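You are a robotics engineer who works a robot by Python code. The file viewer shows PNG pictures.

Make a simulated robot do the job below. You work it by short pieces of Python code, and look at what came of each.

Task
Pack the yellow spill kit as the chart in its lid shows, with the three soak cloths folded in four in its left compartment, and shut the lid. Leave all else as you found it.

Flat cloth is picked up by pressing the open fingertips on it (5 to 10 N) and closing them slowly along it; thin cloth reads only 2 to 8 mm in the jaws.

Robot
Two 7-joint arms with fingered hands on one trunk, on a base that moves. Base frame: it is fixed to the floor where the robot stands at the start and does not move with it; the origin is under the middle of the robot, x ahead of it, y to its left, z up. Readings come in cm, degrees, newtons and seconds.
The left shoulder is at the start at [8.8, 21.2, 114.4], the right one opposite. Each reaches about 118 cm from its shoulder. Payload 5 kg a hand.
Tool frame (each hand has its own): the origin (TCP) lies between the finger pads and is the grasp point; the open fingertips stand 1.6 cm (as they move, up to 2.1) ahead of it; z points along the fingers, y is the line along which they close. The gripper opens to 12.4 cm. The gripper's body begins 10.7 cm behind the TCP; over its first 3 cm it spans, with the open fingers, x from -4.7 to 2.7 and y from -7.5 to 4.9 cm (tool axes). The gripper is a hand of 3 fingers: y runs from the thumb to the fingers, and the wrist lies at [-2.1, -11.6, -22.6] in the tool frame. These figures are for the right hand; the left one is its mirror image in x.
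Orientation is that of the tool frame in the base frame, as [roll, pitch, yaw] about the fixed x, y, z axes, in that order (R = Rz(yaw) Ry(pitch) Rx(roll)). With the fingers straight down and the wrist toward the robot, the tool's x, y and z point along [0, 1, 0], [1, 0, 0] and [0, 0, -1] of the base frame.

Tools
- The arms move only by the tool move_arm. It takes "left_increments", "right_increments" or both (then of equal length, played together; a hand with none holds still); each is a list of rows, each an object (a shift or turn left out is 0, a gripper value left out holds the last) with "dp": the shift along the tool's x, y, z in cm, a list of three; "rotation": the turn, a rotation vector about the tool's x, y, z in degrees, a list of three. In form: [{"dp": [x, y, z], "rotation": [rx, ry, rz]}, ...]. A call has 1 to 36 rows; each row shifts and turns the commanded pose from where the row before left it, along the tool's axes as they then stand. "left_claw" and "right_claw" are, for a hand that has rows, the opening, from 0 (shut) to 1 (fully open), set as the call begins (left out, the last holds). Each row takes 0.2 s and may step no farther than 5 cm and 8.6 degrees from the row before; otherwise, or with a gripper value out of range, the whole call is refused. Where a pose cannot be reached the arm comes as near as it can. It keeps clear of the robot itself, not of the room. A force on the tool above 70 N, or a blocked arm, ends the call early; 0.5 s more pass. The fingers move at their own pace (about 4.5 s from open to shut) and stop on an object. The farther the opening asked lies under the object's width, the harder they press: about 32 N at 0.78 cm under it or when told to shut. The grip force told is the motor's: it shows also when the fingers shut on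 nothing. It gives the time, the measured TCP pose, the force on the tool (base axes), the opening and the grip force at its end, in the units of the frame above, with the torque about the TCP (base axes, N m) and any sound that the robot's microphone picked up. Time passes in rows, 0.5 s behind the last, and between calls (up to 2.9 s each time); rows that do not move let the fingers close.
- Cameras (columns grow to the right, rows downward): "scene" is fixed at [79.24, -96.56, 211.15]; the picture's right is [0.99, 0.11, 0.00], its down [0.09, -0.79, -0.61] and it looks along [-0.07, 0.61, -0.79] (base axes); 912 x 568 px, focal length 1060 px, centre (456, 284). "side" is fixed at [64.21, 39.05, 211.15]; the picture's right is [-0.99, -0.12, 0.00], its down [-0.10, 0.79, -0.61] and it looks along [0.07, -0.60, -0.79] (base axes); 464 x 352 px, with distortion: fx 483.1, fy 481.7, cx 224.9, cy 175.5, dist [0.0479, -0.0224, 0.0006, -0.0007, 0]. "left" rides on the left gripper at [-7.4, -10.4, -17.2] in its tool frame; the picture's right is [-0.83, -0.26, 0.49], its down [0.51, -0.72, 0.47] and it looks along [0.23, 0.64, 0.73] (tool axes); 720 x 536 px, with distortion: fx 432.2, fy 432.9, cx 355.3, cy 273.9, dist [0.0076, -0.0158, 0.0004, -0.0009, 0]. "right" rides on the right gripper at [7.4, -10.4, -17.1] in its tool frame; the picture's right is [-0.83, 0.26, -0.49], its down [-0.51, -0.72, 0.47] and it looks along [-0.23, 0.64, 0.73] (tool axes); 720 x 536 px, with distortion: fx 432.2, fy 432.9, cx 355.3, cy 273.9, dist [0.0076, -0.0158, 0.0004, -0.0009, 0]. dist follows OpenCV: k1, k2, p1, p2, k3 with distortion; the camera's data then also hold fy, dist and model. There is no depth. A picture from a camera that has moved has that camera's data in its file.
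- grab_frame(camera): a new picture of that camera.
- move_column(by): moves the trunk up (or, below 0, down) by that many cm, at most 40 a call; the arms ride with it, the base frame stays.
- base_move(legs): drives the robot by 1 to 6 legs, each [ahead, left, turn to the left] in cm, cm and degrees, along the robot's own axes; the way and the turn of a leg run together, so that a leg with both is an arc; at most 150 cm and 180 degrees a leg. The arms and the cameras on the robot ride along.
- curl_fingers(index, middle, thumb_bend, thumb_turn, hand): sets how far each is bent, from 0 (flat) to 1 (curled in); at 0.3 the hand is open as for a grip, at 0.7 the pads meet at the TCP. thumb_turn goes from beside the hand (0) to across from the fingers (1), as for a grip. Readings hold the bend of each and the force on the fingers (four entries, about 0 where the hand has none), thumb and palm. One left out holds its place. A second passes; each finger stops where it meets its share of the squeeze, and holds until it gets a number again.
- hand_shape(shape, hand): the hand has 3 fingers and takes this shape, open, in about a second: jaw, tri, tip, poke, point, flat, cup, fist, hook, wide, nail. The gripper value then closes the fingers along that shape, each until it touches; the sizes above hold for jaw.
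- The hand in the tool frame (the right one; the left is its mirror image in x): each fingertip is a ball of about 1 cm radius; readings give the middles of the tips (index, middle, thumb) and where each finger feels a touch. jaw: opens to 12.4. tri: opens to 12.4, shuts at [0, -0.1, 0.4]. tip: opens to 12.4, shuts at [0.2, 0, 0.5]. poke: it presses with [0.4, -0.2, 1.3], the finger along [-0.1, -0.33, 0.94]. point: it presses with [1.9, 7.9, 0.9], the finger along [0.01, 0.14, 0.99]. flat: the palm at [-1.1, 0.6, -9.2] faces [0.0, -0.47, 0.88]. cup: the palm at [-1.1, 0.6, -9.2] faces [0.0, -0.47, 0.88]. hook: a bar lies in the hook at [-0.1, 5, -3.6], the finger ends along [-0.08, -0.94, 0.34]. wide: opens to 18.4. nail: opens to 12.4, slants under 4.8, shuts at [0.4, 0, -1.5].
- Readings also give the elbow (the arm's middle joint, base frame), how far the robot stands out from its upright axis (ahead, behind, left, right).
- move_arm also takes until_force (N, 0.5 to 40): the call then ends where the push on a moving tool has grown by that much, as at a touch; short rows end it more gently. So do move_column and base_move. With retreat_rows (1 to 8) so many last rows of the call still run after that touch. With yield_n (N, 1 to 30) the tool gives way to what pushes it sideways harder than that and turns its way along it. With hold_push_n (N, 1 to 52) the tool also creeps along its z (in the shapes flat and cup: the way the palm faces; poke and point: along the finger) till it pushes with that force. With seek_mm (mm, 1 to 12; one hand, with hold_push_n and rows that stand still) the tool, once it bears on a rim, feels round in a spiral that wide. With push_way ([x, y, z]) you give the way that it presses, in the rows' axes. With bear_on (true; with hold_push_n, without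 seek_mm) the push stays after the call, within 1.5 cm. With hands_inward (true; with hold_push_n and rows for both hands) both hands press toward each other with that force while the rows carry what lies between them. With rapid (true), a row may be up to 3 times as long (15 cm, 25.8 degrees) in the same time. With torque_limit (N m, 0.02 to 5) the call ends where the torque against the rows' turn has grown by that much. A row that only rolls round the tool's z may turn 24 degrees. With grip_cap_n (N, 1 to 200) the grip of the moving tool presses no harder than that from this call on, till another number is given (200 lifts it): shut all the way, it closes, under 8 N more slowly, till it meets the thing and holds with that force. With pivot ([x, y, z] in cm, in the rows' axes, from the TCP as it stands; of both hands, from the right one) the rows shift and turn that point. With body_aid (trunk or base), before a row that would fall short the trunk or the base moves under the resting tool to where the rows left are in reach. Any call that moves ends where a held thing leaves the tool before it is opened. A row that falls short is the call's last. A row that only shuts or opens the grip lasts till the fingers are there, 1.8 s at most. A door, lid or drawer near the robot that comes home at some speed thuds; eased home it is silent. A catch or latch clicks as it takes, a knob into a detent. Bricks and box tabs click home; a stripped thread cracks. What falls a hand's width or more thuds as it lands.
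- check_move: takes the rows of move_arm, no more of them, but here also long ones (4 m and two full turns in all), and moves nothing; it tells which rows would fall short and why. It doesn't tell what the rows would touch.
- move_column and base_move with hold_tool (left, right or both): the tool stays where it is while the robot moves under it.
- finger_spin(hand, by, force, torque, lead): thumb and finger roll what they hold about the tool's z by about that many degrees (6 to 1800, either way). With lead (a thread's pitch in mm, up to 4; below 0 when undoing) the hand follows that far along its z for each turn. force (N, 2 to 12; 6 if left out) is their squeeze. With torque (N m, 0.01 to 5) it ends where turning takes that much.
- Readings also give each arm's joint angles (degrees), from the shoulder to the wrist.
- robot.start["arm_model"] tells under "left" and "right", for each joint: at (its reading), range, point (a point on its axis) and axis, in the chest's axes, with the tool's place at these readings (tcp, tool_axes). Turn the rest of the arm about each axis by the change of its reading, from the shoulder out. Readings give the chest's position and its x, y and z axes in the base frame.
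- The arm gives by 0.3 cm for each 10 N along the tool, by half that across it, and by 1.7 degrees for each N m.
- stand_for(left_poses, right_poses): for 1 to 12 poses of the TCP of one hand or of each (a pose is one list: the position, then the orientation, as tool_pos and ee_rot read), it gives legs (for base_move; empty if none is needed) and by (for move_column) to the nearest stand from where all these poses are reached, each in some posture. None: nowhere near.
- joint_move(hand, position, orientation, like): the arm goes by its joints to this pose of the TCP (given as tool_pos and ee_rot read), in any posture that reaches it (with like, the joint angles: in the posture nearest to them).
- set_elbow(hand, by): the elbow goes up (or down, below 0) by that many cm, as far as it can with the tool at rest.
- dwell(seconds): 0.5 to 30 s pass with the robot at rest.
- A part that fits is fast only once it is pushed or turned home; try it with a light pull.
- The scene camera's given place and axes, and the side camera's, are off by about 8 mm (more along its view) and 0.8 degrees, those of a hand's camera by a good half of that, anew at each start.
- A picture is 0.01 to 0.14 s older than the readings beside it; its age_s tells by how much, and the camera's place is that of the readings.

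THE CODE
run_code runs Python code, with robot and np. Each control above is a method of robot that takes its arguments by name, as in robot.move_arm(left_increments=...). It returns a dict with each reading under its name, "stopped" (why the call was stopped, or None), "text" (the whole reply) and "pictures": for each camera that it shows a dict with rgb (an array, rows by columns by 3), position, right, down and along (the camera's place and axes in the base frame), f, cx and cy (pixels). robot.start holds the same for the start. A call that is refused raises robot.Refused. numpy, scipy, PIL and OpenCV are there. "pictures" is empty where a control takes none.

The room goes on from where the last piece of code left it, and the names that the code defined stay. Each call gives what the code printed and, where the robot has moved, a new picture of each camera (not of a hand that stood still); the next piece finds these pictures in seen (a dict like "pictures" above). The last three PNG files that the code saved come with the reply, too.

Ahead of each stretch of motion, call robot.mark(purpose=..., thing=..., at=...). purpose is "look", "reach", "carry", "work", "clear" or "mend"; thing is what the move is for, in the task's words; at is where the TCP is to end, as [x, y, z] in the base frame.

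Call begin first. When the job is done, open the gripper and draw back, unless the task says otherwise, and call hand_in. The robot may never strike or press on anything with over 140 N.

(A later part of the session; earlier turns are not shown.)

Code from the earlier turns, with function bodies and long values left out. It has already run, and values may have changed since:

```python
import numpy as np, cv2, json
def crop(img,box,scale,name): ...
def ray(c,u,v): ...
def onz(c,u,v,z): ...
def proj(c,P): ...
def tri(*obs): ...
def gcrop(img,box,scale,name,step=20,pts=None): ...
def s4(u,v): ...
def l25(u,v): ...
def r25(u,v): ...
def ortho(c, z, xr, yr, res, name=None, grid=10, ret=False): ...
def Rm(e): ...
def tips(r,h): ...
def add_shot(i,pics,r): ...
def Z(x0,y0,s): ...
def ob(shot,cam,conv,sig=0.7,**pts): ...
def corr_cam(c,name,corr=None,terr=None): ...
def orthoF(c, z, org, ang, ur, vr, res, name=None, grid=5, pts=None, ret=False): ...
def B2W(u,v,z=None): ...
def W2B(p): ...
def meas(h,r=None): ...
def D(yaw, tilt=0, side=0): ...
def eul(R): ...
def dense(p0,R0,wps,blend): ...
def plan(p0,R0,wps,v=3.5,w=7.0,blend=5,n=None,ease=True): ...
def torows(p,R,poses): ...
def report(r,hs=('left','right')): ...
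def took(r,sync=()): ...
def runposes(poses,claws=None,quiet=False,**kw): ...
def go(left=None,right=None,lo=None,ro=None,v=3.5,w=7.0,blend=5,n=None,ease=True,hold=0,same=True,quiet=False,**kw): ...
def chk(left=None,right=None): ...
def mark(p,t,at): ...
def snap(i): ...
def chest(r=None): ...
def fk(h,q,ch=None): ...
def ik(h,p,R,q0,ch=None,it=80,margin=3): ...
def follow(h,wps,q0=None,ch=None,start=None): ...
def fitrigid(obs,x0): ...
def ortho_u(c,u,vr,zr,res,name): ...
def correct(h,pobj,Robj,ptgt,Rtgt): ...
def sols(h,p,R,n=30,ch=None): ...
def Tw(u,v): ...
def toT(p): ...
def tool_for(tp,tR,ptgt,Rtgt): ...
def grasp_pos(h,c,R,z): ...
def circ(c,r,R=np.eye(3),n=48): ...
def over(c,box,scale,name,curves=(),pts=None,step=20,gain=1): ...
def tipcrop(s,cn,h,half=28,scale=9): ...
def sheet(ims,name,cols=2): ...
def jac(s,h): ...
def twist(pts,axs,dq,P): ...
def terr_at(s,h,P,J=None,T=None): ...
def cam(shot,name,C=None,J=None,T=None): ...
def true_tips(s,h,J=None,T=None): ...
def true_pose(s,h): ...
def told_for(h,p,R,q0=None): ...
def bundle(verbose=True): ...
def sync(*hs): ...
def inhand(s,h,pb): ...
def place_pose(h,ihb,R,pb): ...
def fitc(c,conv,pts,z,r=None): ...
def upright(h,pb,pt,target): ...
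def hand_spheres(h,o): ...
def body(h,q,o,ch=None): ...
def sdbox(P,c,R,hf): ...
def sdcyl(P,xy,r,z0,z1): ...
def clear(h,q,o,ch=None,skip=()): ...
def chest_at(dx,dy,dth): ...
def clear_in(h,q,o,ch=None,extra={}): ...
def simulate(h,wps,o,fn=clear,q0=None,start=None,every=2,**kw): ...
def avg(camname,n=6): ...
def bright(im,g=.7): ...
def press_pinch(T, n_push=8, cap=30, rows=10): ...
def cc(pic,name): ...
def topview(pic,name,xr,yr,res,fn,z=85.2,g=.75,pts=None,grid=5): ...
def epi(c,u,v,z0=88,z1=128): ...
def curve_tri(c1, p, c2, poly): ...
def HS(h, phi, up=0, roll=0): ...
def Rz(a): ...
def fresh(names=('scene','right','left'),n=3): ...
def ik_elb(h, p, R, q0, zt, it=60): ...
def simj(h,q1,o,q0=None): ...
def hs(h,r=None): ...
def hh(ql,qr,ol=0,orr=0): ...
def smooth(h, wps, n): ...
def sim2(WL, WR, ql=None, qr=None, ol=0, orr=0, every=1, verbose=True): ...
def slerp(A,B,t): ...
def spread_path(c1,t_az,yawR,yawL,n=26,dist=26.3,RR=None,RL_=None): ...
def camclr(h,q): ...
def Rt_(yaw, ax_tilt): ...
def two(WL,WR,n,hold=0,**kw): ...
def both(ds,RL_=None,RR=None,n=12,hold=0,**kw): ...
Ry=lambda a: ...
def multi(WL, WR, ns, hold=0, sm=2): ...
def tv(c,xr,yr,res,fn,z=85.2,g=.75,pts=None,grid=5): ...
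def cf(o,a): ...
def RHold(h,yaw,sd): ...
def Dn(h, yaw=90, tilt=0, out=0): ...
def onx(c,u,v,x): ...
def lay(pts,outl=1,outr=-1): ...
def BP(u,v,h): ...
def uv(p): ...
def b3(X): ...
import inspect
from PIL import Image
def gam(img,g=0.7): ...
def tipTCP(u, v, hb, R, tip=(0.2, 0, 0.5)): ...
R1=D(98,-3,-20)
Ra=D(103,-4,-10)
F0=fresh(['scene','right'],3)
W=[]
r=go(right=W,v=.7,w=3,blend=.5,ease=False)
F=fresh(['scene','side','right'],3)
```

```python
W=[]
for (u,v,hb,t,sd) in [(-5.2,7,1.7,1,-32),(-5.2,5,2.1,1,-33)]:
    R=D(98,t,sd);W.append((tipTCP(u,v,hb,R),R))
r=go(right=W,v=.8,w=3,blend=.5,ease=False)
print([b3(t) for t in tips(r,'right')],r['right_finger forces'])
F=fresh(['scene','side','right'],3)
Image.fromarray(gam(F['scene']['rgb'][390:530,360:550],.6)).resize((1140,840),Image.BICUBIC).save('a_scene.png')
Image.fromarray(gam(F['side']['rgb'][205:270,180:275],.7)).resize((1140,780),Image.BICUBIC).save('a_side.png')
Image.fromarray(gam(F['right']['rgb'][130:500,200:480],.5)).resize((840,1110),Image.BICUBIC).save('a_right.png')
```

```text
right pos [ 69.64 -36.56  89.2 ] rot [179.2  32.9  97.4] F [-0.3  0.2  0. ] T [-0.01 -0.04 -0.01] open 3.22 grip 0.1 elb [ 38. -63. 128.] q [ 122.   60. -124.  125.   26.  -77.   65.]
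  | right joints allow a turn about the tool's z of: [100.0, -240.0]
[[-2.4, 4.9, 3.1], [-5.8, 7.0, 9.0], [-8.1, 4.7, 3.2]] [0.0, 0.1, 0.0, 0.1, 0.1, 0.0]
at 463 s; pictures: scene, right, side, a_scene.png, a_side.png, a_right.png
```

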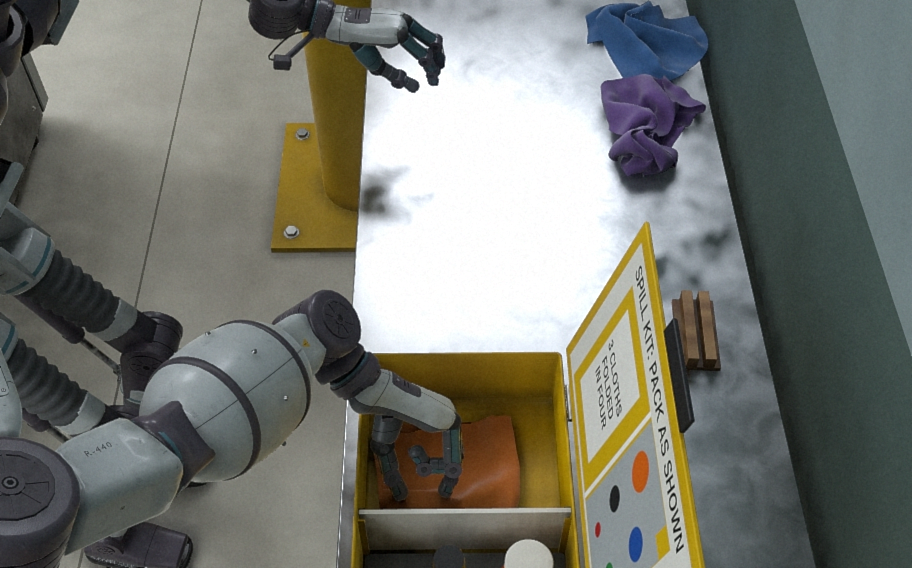

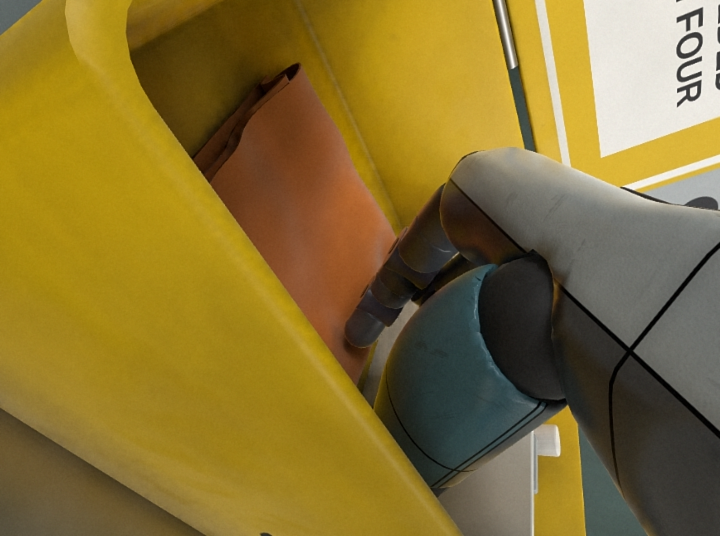

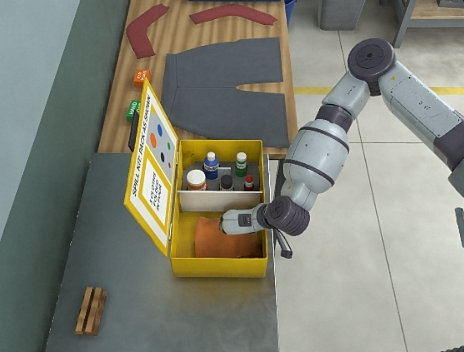

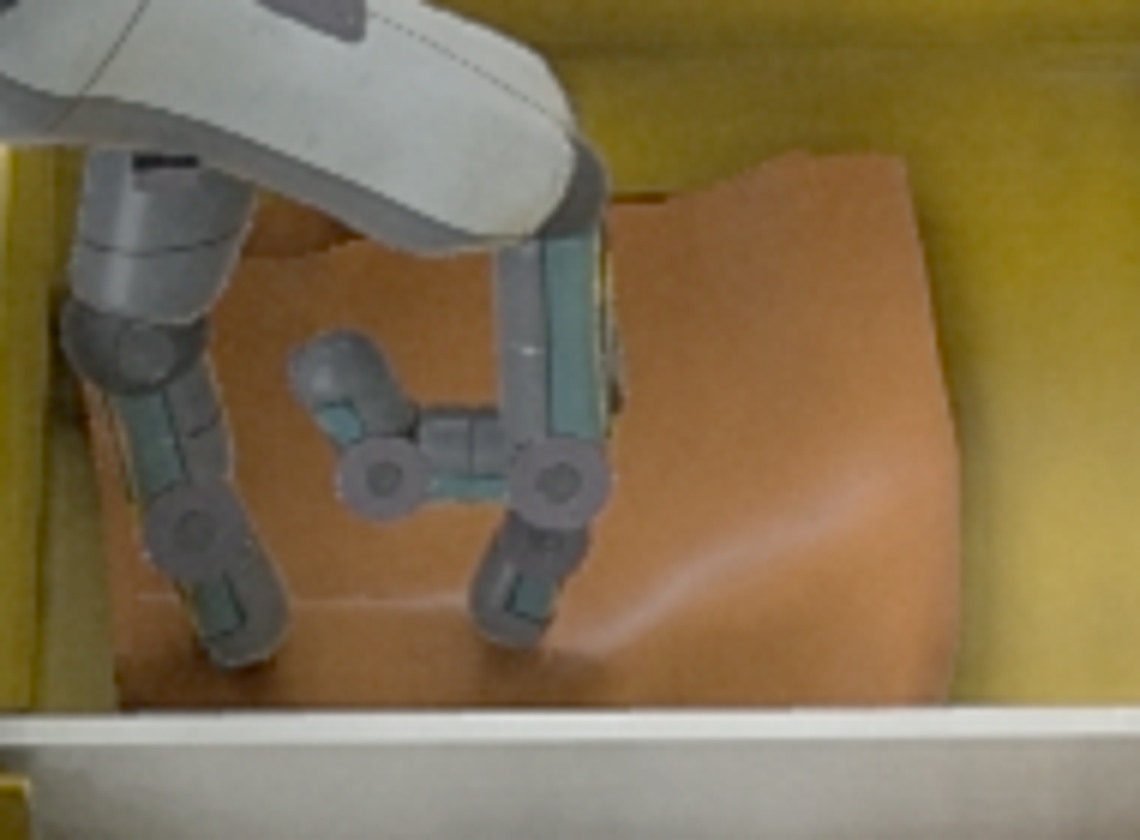

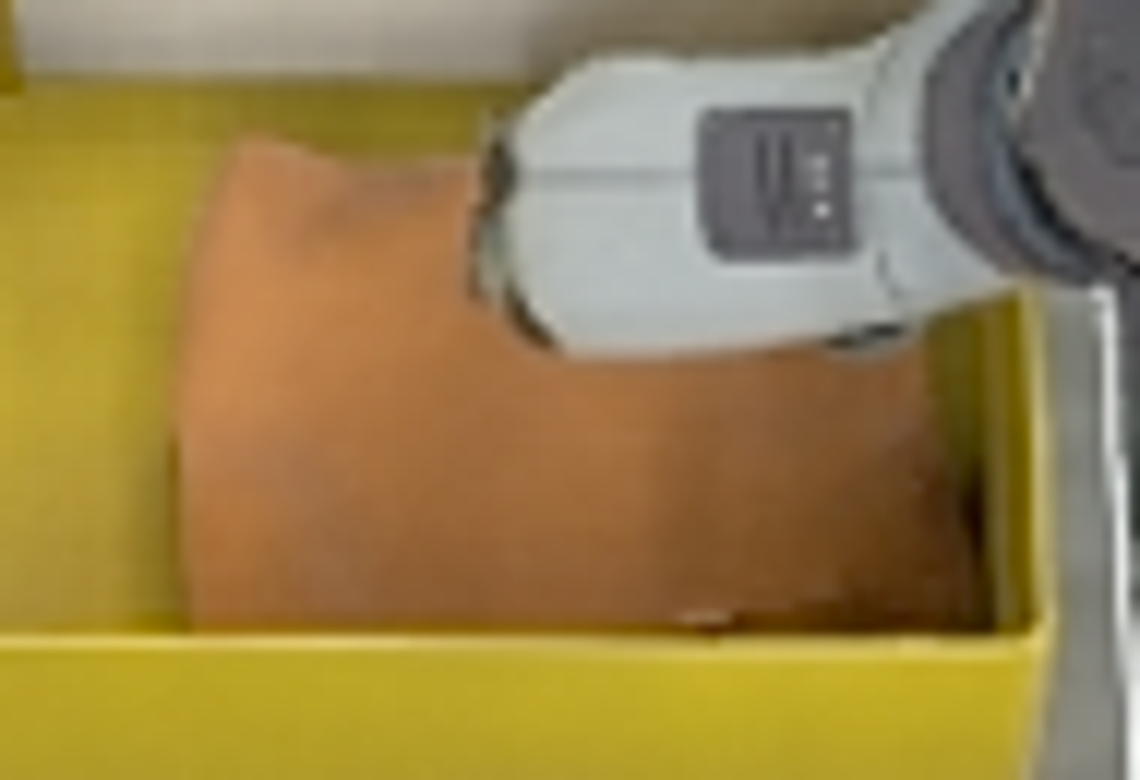

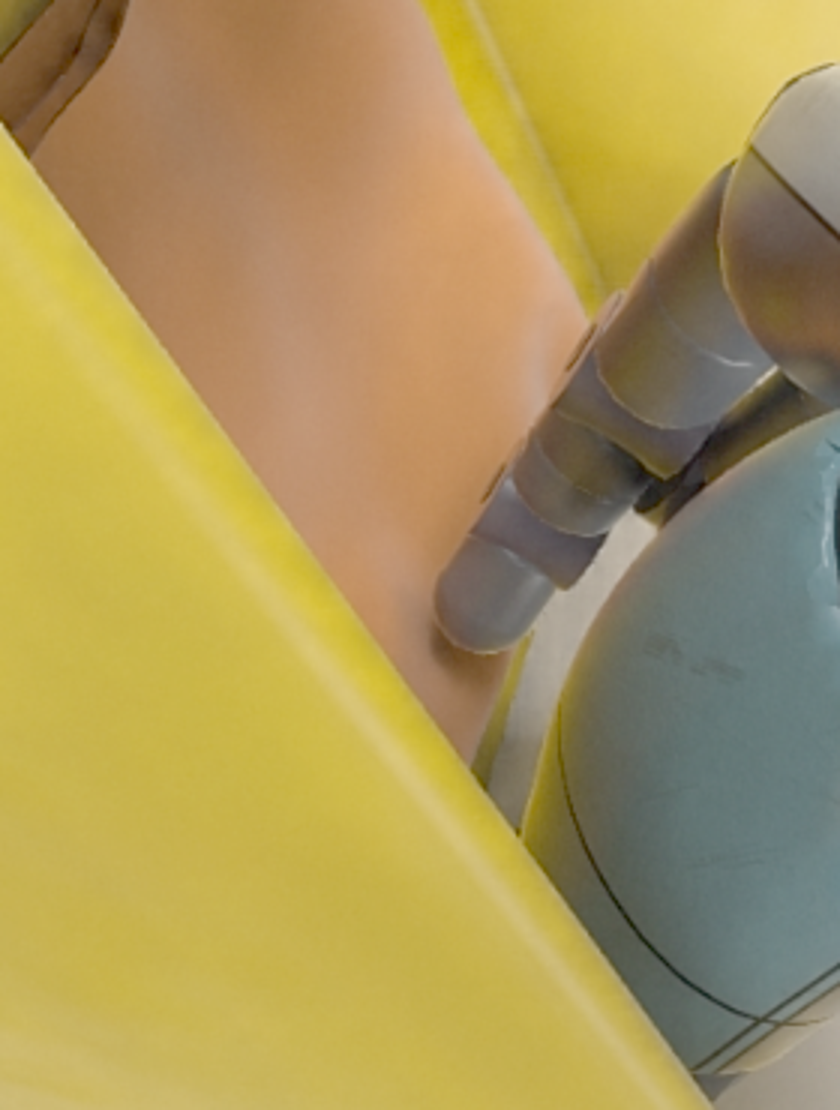

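```python
F=fresh(['scene','left'],8)
S0=F['scene']
gcrop(gam(S0['rgb'],.6),(590,60,720,190),8,'a_p.png',step=10)
gcrop(gam(S0['rgb'],.6),(575,0,720,100),8,'a_b.png',step=10)
Image.fromarray(F['left']['rgb'].astype(np.uint8)).save('a_left.png')
```

```text
at 463 s; pictures: a_p.png, a_b.png, a_left.png
```

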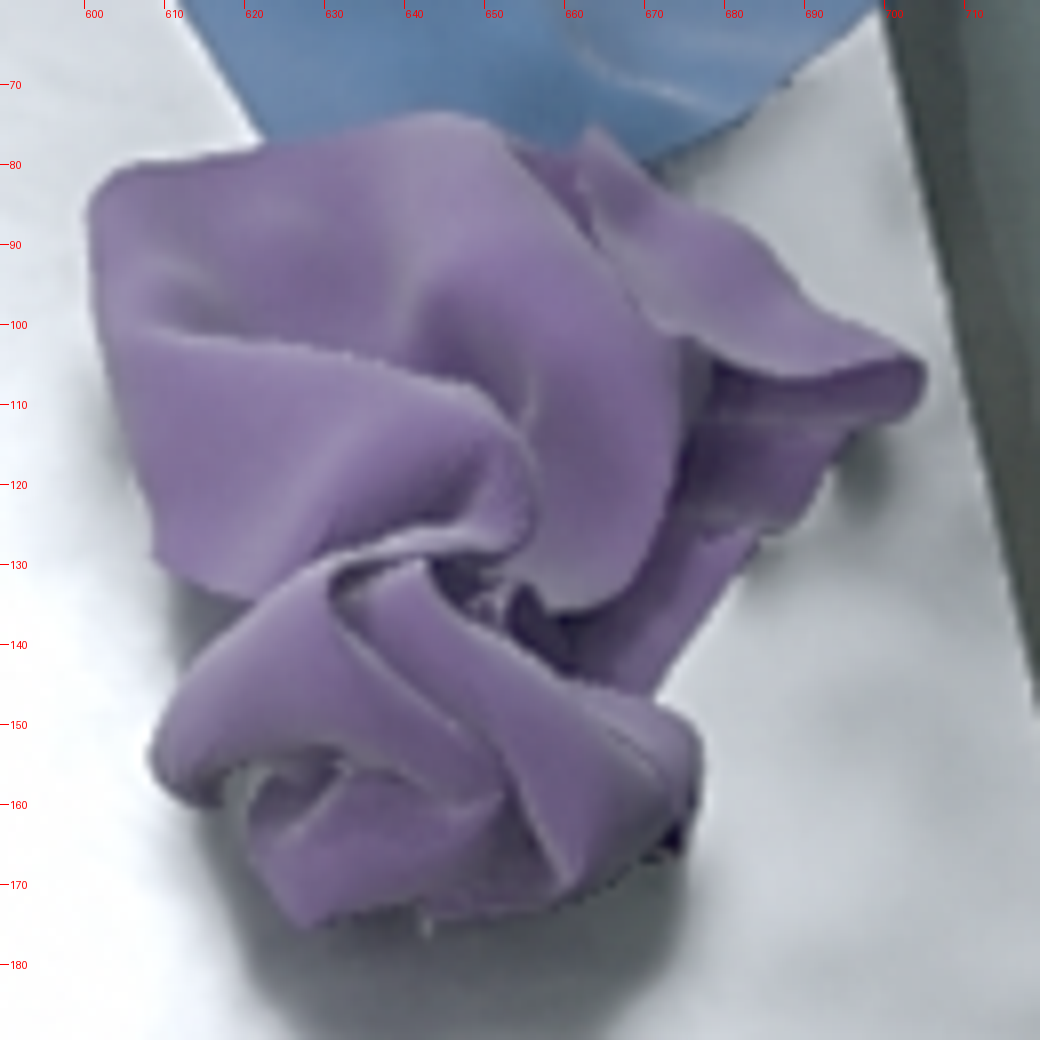

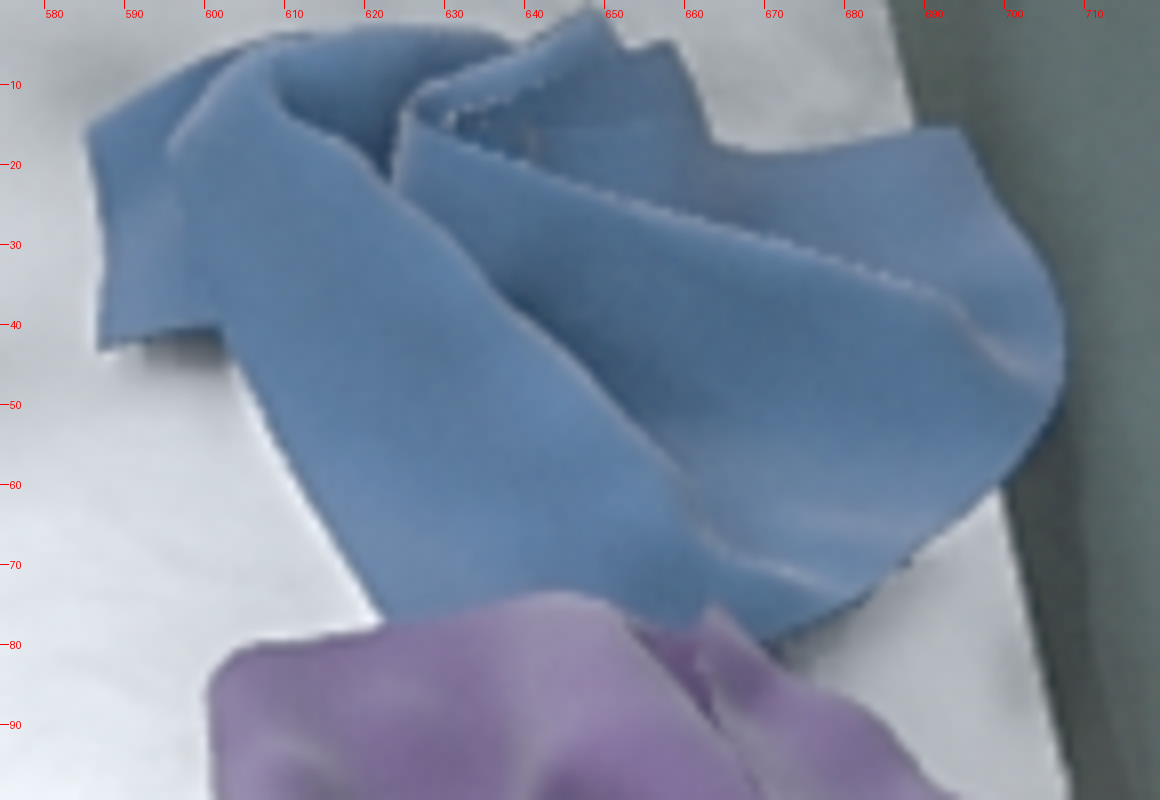

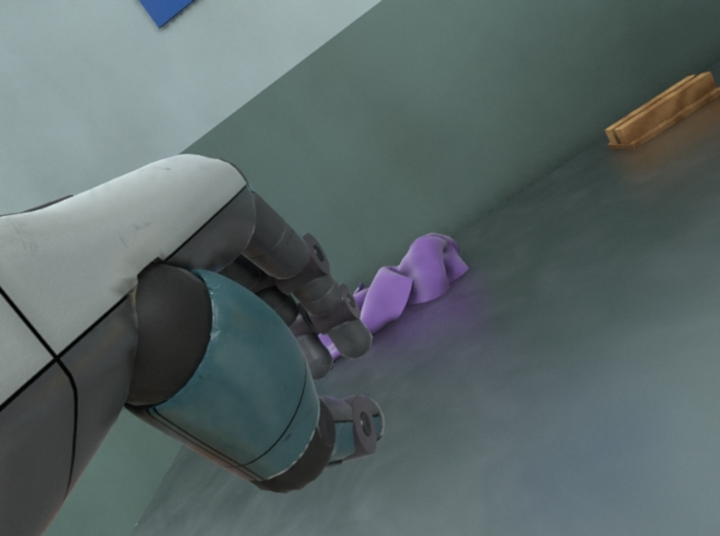

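```python
def hcam(h,p,R):
    s=-1 if h=='left' else 1
    pos=np.array([7.4*s,-10.4,-17.15]);rt=np.array([-.83,.26*s,-.49*s]);dn=np.array([-.51*s,-.72,.47]);al=np.array([-.23*s,.64,.73])
    return dict(position=np.array(p)+R@pos,right=R@rt,down=R@dn,along=R@al,f=432.2,fy=432.9,cx=355.3,cy=273.9)
def hproj(h,p,R,P):
    c=hcam(h,p,R);d=np.array(P,float)-c['position'];z=d@c['along'];return np.stack([c['cx']+c['f']*(d@c['right'])/z,c['cy']+c['f']*(d@c['down'])/z],-1).round(0)
heap=[[92,25,86],[92,48,86],[108,25,86],[108,48,86],[98,35,90]]
for p,R in [([84,42,106],D(90,10)),([86,46,104],D(80,10)),([88,48,103],D(70,10)),([86,46,104],D(90,0))]:
    print(p,hproj('left',p,R,heap).tolist())
for n_,px in dict(a=(618,134),b=(627,175),c=(664,75),d=(685,126),e=(652,159)).items(): print(n_,[onz(S0,*px,z).round(1) for z in (85.2,88,91)])
Rr1=D(98,0,-25);Rr2=D(115,25,0)
WR=[(tipTCP(-4.5,6,9,Rr1),Rr1),(tipTCP(-4,10,17,D(102,5,-12)),D(102,5,-12)),(np.array([70,-14,110.]),Rr2)]
simulate('right',WR,3.3,fn=clear_in);simulate('right',WR,3.3)
simulate('left',[(np.array([72,38,103.]),D(86,22)),(np.array([86,46,104.]),D(80,10))],5)
```

```text
[84, 42, 106] [[636.0, 304.0], [395.0, 425.0], [539.0, 204.0], [364.0, 308.0], [480.0, 289.0]]
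[86, 46, 104] [[652.0, 260.0], [421.0, 427.0], [527.0, 186.0], [361.0, 313.0], [491.0, 268.0]]
[88, 48, 103] [[641.0, 234.0], [440.0, 433.0], [501.0, 185.0], [352.0, 329.0], [487.0, 260.0]]
[86, 46, 104] [[673.0, 245.0], [413.0, 381.0], [556.0, 137.0], [364.0, 256.0], [503.0, 234.0]]
a [array([94.8, 33.7, 85.2]), array([94.4, 30.8, 88. ]), array([94. , 27.7, 91. ])]
b [array([96.2, 24.4, 85.2]), array([95.8, 21.7, 88. ]), array([95.4, 18.8, 91. ])]
c [array([102.8,  49.3,  85.2]), array([102.3,  46.1,  88. ]), array([101.8,  42.6,  91. ])]
d [array([106. ,  36.7,  85.2]), array([105.5,  33.8,  88. ]), array([104.8,  30.6,  91. ])]
e [array([100.3,  28.4,  85.2]), array([99.9, 25.6, 88. ]), array([99.4, 22.6, 91. ])]
{'front': (0.9, [70.0, -36.0, 90.0]), 'ik': (np.float64(-0.0), [70.0, -36.0, 90.0])} q [ 128.   64. -107.  135.   32.  -48.   74.] elb [ 35. -65. 131.]
{'box': (-6.7, [70.0, -36.0, 90.0]), 'table': (3.6, [70.0, -36.0, 90.0]), 'ik': (np.float64(-0.0), [70.0, -36.0, 90.0])} q [ 128.   64. -107.  135.   32.  -48.   74.] elb [ 35. -65. 131.]
{'ik': (np.float64(-0.0), [63.0, 33.0, 97.0])} q [ 97.  72. -72.  94.  73. -47.  16.] elb [ 29.  63. 123.]
at 463 s; pictures: none, as the robot has not moved
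```

```python
mark('clear','orange soak cloth',WR[1][0])
go(right=WR[:2],v=2.5,quiet=True)
mark('reach','purple soak cloth',[86,46,104])
go(left=[(np.array([72,38,103.]),D(86,22)),(np.array([86,46,104.]),D(80,10))],right=WR[2:],lo=4.5)
r=took(robot.hand_shape(shape='jaw',hand='right'))
F=fresh(['scene','left','right','side'],5);P1=F
Image.fromarray(gam(F['scene']['rgb'][390:530,360:550],.6)).resize((1140,840),Image.BICUBIC).save('a_scene.png')
gcrop(gam(F['left']['rgb'],.7),(340,160,680,460),3.5,'a_left.png',step=20)
Image.fromarray(gam(F['side']['rgb'][205:270,180:275],.7)).resize((1140,780),Image.BICUBIC).save('a_side.png')
```

```text
left pos [ 85.95  45.9  104.21] rot [169.8   0.2  80. ] F [ 0.3  0.2 -0.1] T [-0.03  0.04 -0.05] open 4.31 grip 0.1 elb [ 29.  64. 122.] q [ 97.  72. -71.  94.  74. -47.  16.]
right pos [ 70.13 -13.94 109.93] rot [155.2   0.  115.1] F [-1.3  0.1 -0.8] T [ 0.06 -0.24 -0.12] open 3.22 grip 0.0 elb [ 35. -65. 131.] q [ 127.   64. -106.  135.   32.  -48.   73.]
  | left joints allow a turn about the tool's z of: [170.0, -160.0] | right joints allow a turn about the tool's z of: [110.0, -30.0]
at 468 s; pictures: scene, right, left, side, a_scene.png, a_left.png, a_side.png
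```

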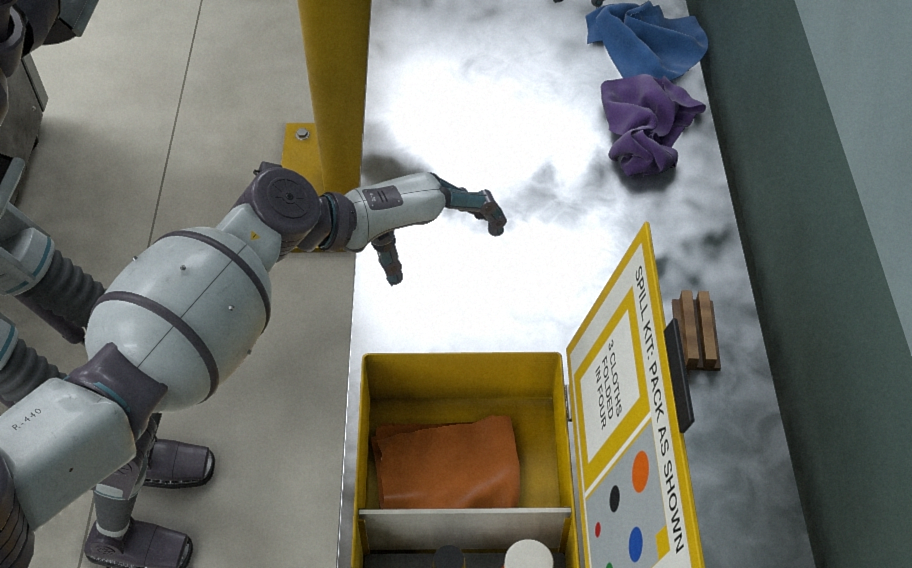

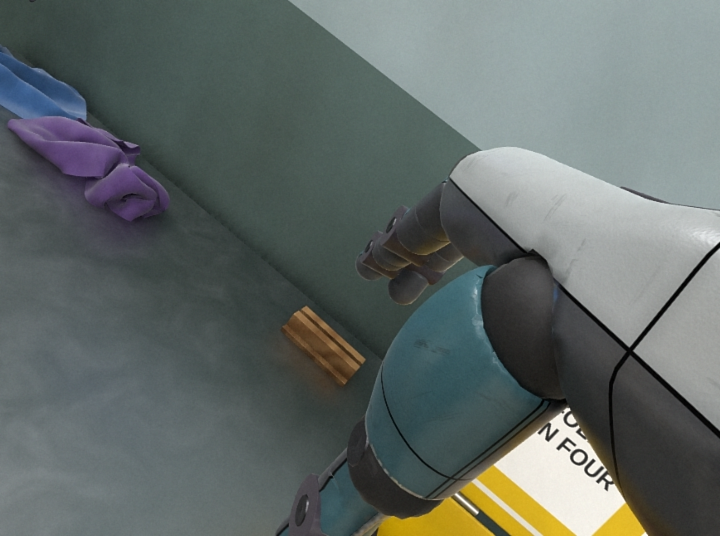

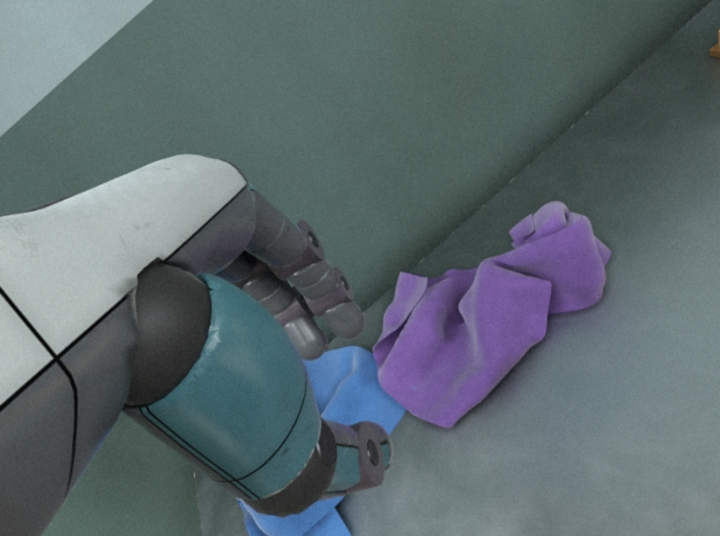

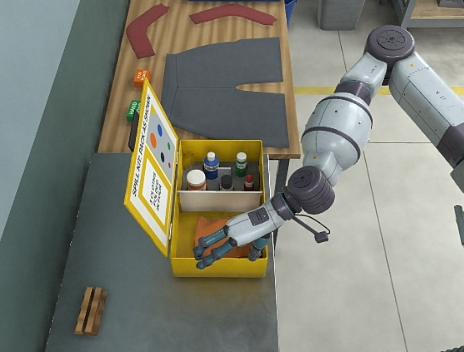

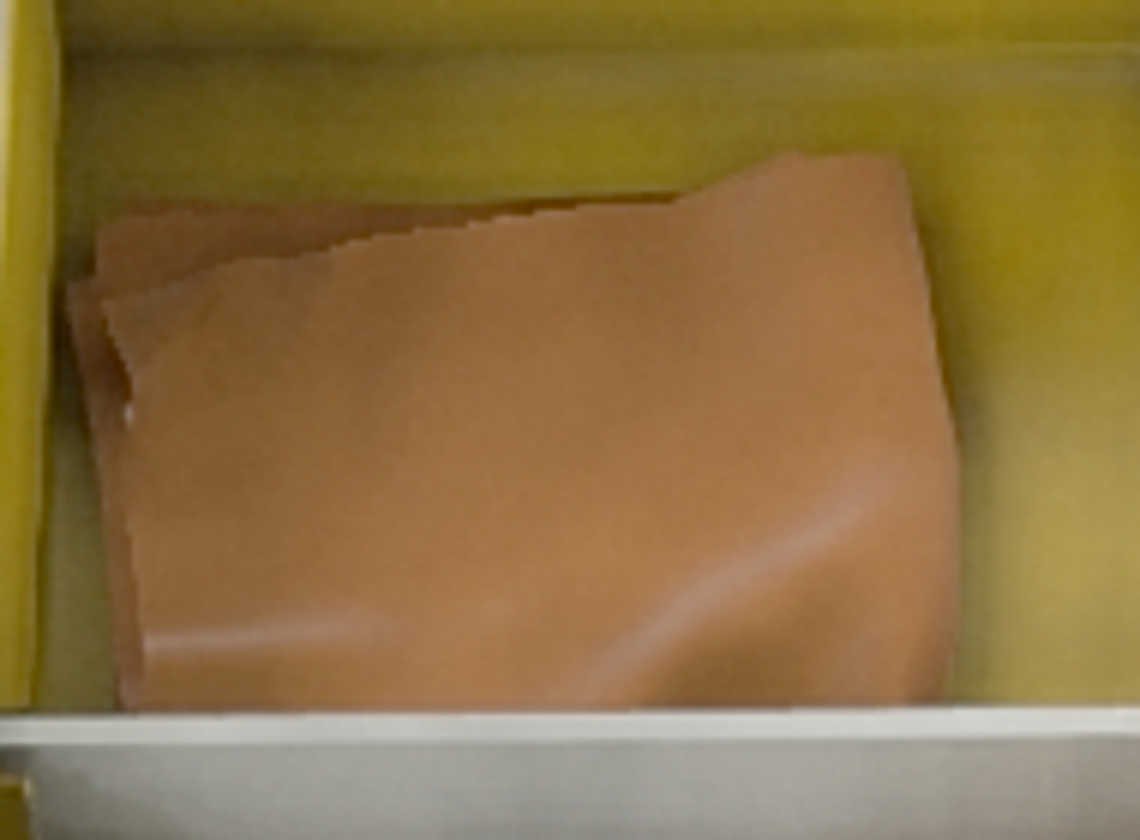

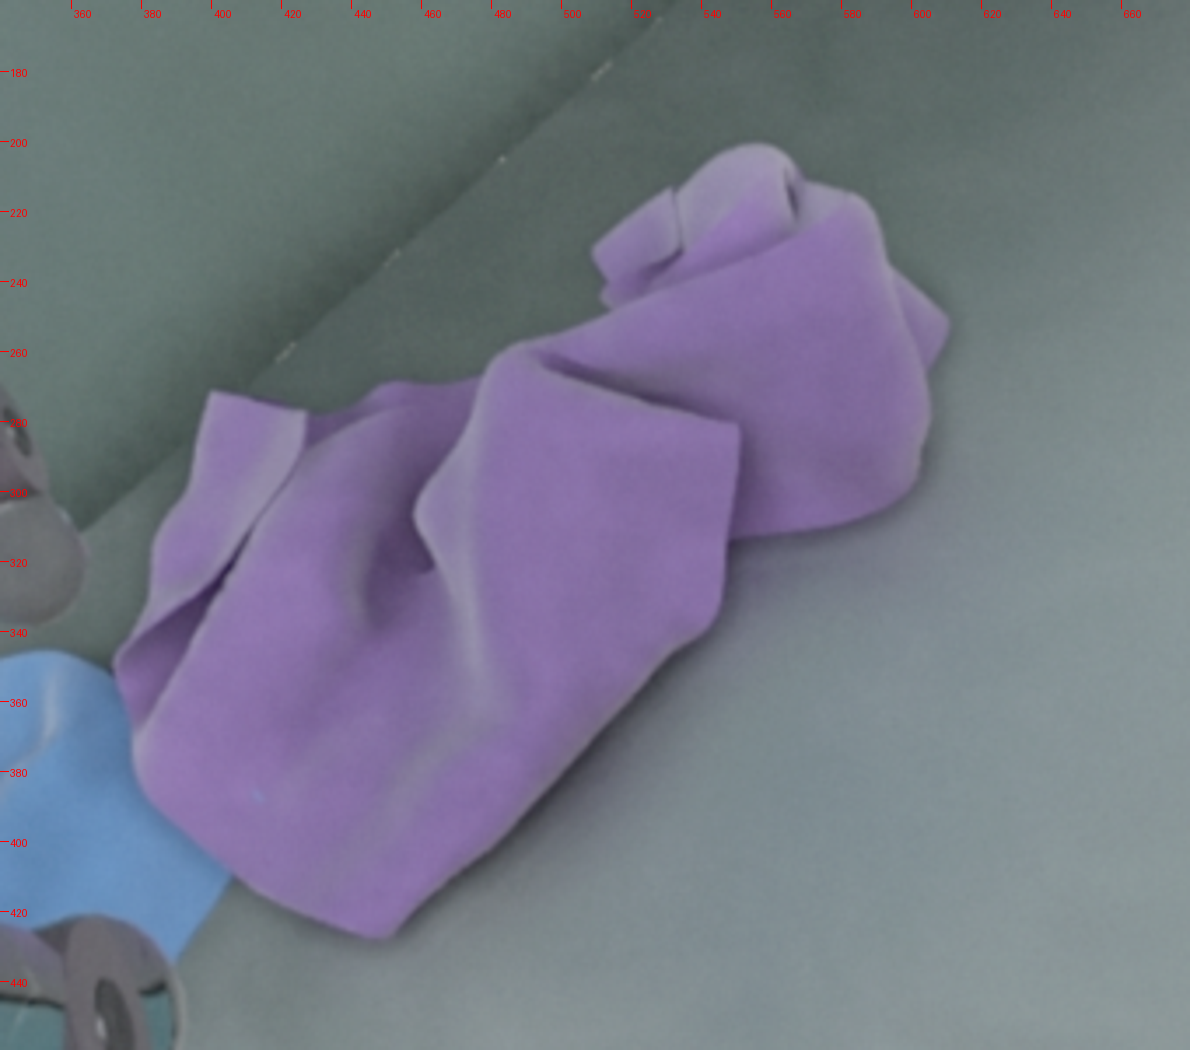

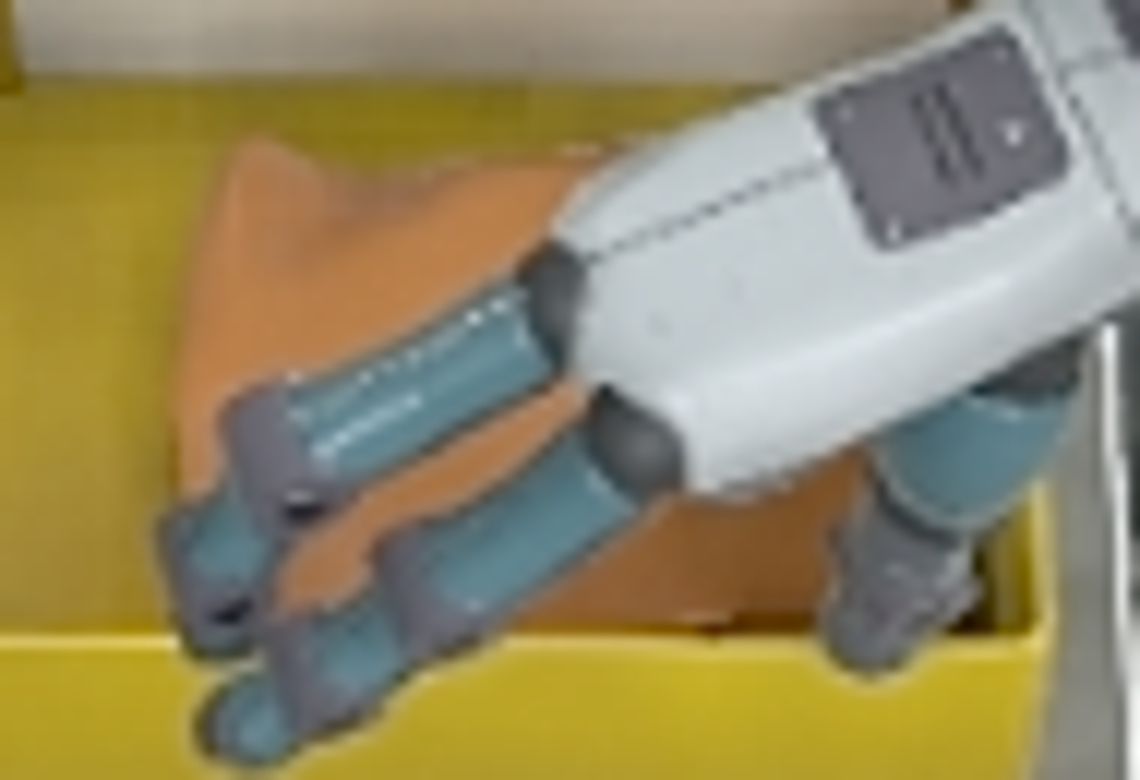

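```python
gcrop(gam(P1['right']['rgb'],.6),(0,100,190,235),6,'a_right.png',step=10)
gcrop(gam(P1['scene']['rgb'],.6),(590,60,720,190),8,'a_p.png',step=10)
print(tri((P1['left'],551,280),(P1['scene'],620,134.5)))
print(tri((P1['left'],545,336),(P1['scene'],609,130)))
print(tri((P1['left'],611,252),(P1['scene'],627,175)))
print(tri((P1['left'],447,427),(P1['scene'],601,84)))
print(tri((P1['left'],372,349),(P1['scene'],664,75)))
```

```text
(array([94.95, 30.71, 88.25]), [0.28, 0.28])
(array([93.13, 34.04, 85.61]), [0.08, 0.08])
(array([96.22, 24.46, 85.1 ]), [0.01, 0.01])
(array([91.64, 45.22, 85.71]), [0.1, 0.1])
(array([102.54,  47.41,  86.89]), [0.04, 0.04])
at 468 s; pictures: a_right.png, a_p.png
```

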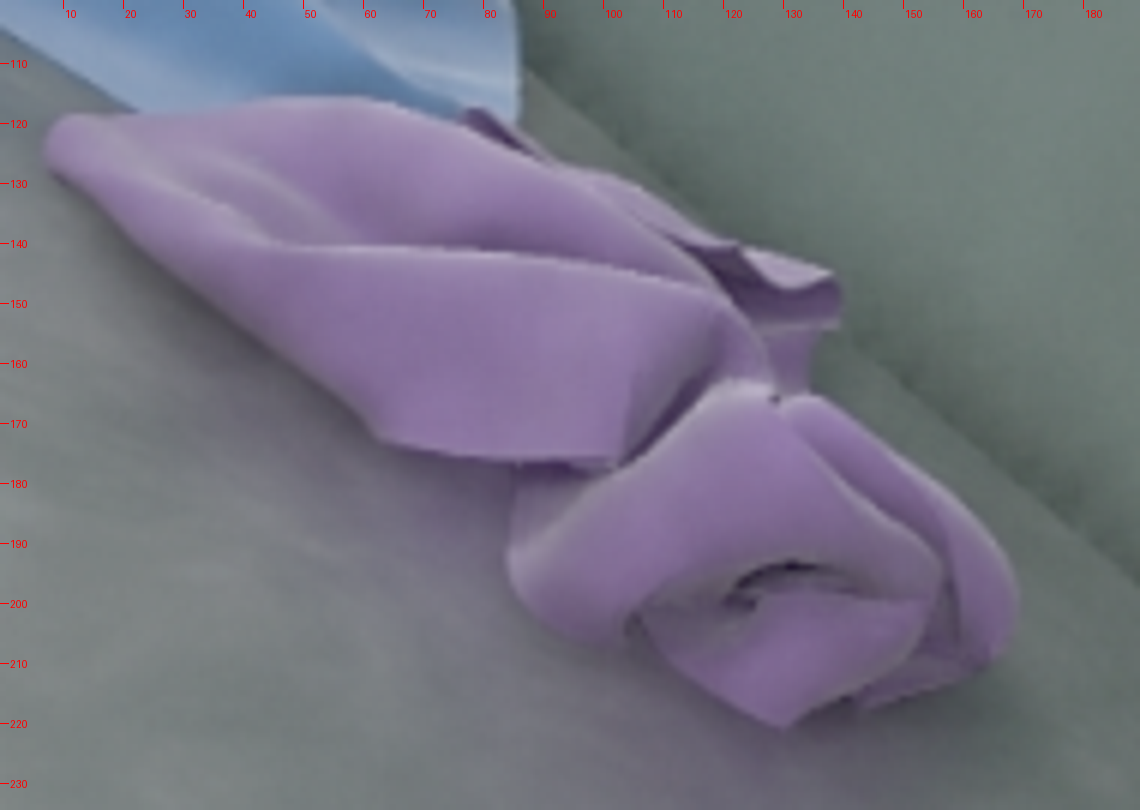

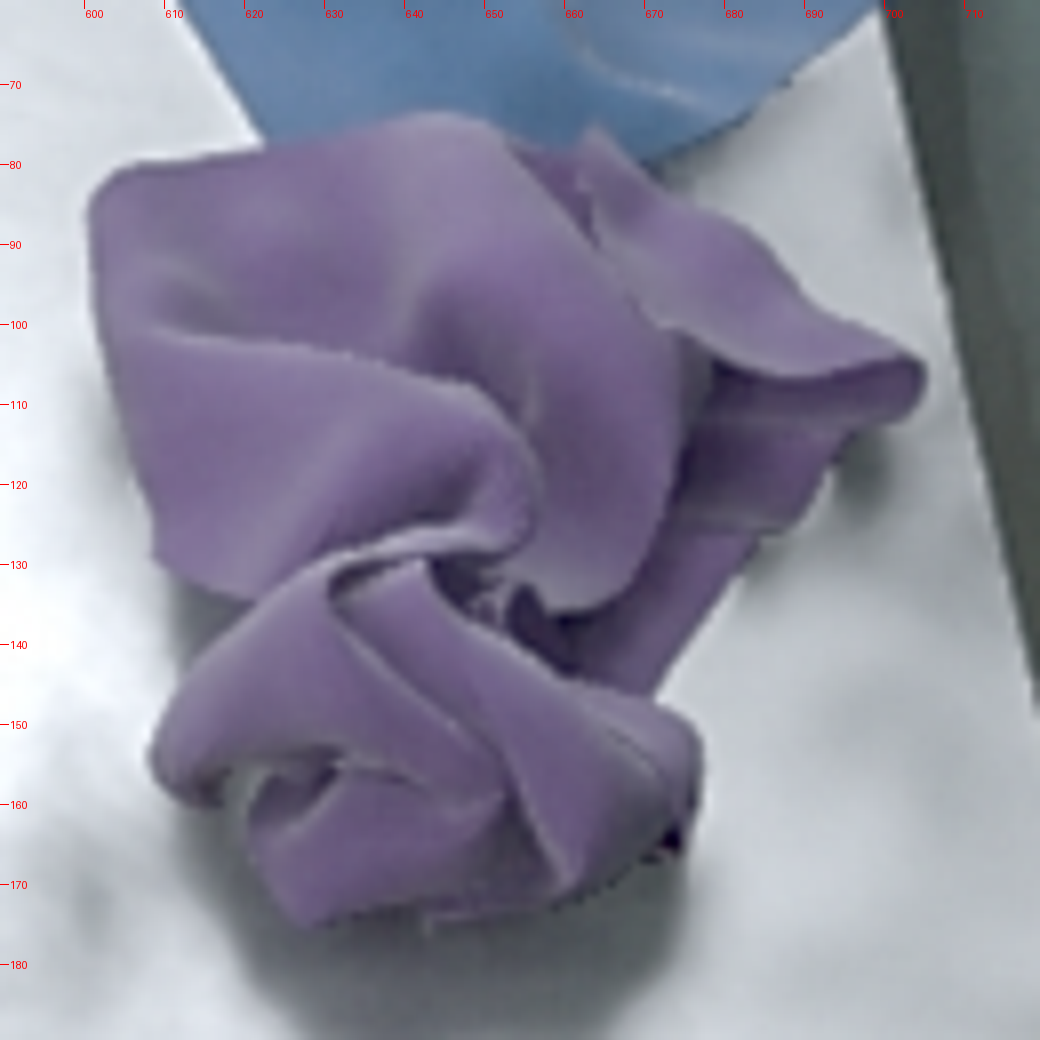

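```python
print(tri((P1['left'],551,280),(P1['right'],103,176)))
print(tri((P1['left'],545,336),(P1['right'],63,172)))
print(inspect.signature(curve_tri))
def epi(c1,px,c2,zs): return [(round(z,1),onz(c1,*px,z).round(1).tolist(),np.round(proj(c2,onz(c1,*px,z)),0).tolist()) for z in zs]
ridgeR=[(45,140),(60,140.5),(80,141.5),(100,144),(117,149),(121,153)]
ridgeS=[(610,101),(625,102.5),(640,105.5),(649,108),(655,116),(656,123),(652,128)]
for px in [(482,362),(472,335),(458,307),(472,285),(486,260)]:
    try: print(px,curve_tri(P1['left'],px,P1['right'],ridgeR),curve_tri(P1['left'],px,P1['scene'],ridgeS))
    except Exception as e: print(e)
for px in [(492,262),(520,273)]:
    print(px,epi(P1['left'],px,P1['right'],(88,89,90,91)),epi(P1['left'],px,P1['scene'],(88,89,90,91)))
for px in [(625,102.5),(640,105.5),(649,108)]:
    print(px,curve_tri(P1['scene'],px,P1['right'],ridgeR))
```

```text
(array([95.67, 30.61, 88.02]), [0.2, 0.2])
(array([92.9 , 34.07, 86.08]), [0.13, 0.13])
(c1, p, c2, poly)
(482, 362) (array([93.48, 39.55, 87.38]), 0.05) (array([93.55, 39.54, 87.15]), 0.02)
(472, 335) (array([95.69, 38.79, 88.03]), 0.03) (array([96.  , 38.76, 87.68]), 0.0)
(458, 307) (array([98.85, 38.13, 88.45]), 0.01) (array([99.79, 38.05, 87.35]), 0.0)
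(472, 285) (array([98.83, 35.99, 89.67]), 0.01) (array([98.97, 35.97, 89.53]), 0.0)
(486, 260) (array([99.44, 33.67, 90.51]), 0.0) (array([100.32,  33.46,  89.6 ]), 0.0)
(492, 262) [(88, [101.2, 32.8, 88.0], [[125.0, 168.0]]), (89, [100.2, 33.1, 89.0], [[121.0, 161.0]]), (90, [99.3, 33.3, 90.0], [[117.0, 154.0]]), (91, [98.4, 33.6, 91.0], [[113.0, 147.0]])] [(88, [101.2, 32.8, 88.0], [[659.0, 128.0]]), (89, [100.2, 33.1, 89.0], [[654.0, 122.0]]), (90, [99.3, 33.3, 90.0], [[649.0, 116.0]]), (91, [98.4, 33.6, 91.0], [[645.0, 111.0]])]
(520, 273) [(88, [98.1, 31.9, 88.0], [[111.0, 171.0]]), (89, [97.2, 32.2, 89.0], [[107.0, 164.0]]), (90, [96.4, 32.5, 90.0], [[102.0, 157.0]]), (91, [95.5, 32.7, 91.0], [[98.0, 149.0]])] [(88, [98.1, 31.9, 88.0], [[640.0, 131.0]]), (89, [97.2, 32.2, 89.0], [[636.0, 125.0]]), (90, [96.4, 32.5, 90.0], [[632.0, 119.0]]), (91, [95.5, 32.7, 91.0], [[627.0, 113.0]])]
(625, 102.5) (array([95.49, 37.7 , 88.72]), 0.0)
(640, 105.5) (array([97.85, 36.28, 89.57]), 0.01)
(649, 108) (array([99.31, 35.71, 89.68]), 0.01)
at 468 s; pictures: none, as the robot has not moved
```

```python
Rg=D(103,5);pg=np.array([97.2,34.7,88.2])
pt,Rt=told_for('left',pg,Rg);print(pt)
WL=[(pt+[-3,2.5,9],Rt),(pt+[0,0,4],Rt),(pt,Rt)]
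simulate('left',WL,5.8)
mark('reach','purple soak cloth',pt)
go(left=WL[:2],lo=5.8,quiet=True)
go(left=WL[2:],v=1.2,until_force=4)
F=fresh(['left','right'],2)
go(left=[],n=9,lo=0,grip_cap_n=30);hs('left')
F2=fresh(['left','right'],2)
gcrop(gam(F['left']['rgb'],.7),(250,200,650,536),2.5,'a1.png',step=50)
gcrop(gam(F2['left']['rgb'],.7),(250,200,650,536),2.5,'a2.png',step=50)
gcrop(gam(F2['right']['rgb'],.6),(0,60,190,235),5,'a3.png',step=20)
```

```text
[97.2  35.02 88.19]
{'table': (1.6, [97.0, 35.0, 88.0]), 'ik': (np.float64(-0.0), [87.0, 45.0, 103.0])} q [ 93.  48. -76.  78.  43. -56.  54.] elb [ 44.  52. 115.]
left pos [97.25 34.93 88.46] rot [174.7  -0.1 103.4] F [ 0.6  0.2 -0.5] T [-0.02  0.06 -0.02] open 5.52 grip 0.0 elb [ 44.  52. 115.] q [ 93.  48. -76.  78.  43. -56.  55.]
  | left joints allow a turn about the tool's z of: [100.0, -120.0]
left pos [97.24 34.95 88.48] rot [174.7  -0.1 103.4] F [ 0.7  0.3 -0.1] T [-0.04  0.12 -0.04] open 0.0 grip 30.0 elb [ 44.  52. 115.] q [ 93.  48. -76.  78.  43. -56.  55.]
  | left joints allow a turn about the tool's z of: [100.0, -120.0]
  off target left [ 0.04 -0.07  0.29]
left open 0.0 grip 30.0 tips [[-0.79, 0.38, 0.62], [1.1, 0.19, 0.43], [-0.06, -1.35, 0.39]] d 1.89 1.93 [0.0, 0.1, 0.0, 0.0, 0.0, 0.0]
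at 476 s; pictures: scene, left, side, a1.png, a2.png, a3.png
```

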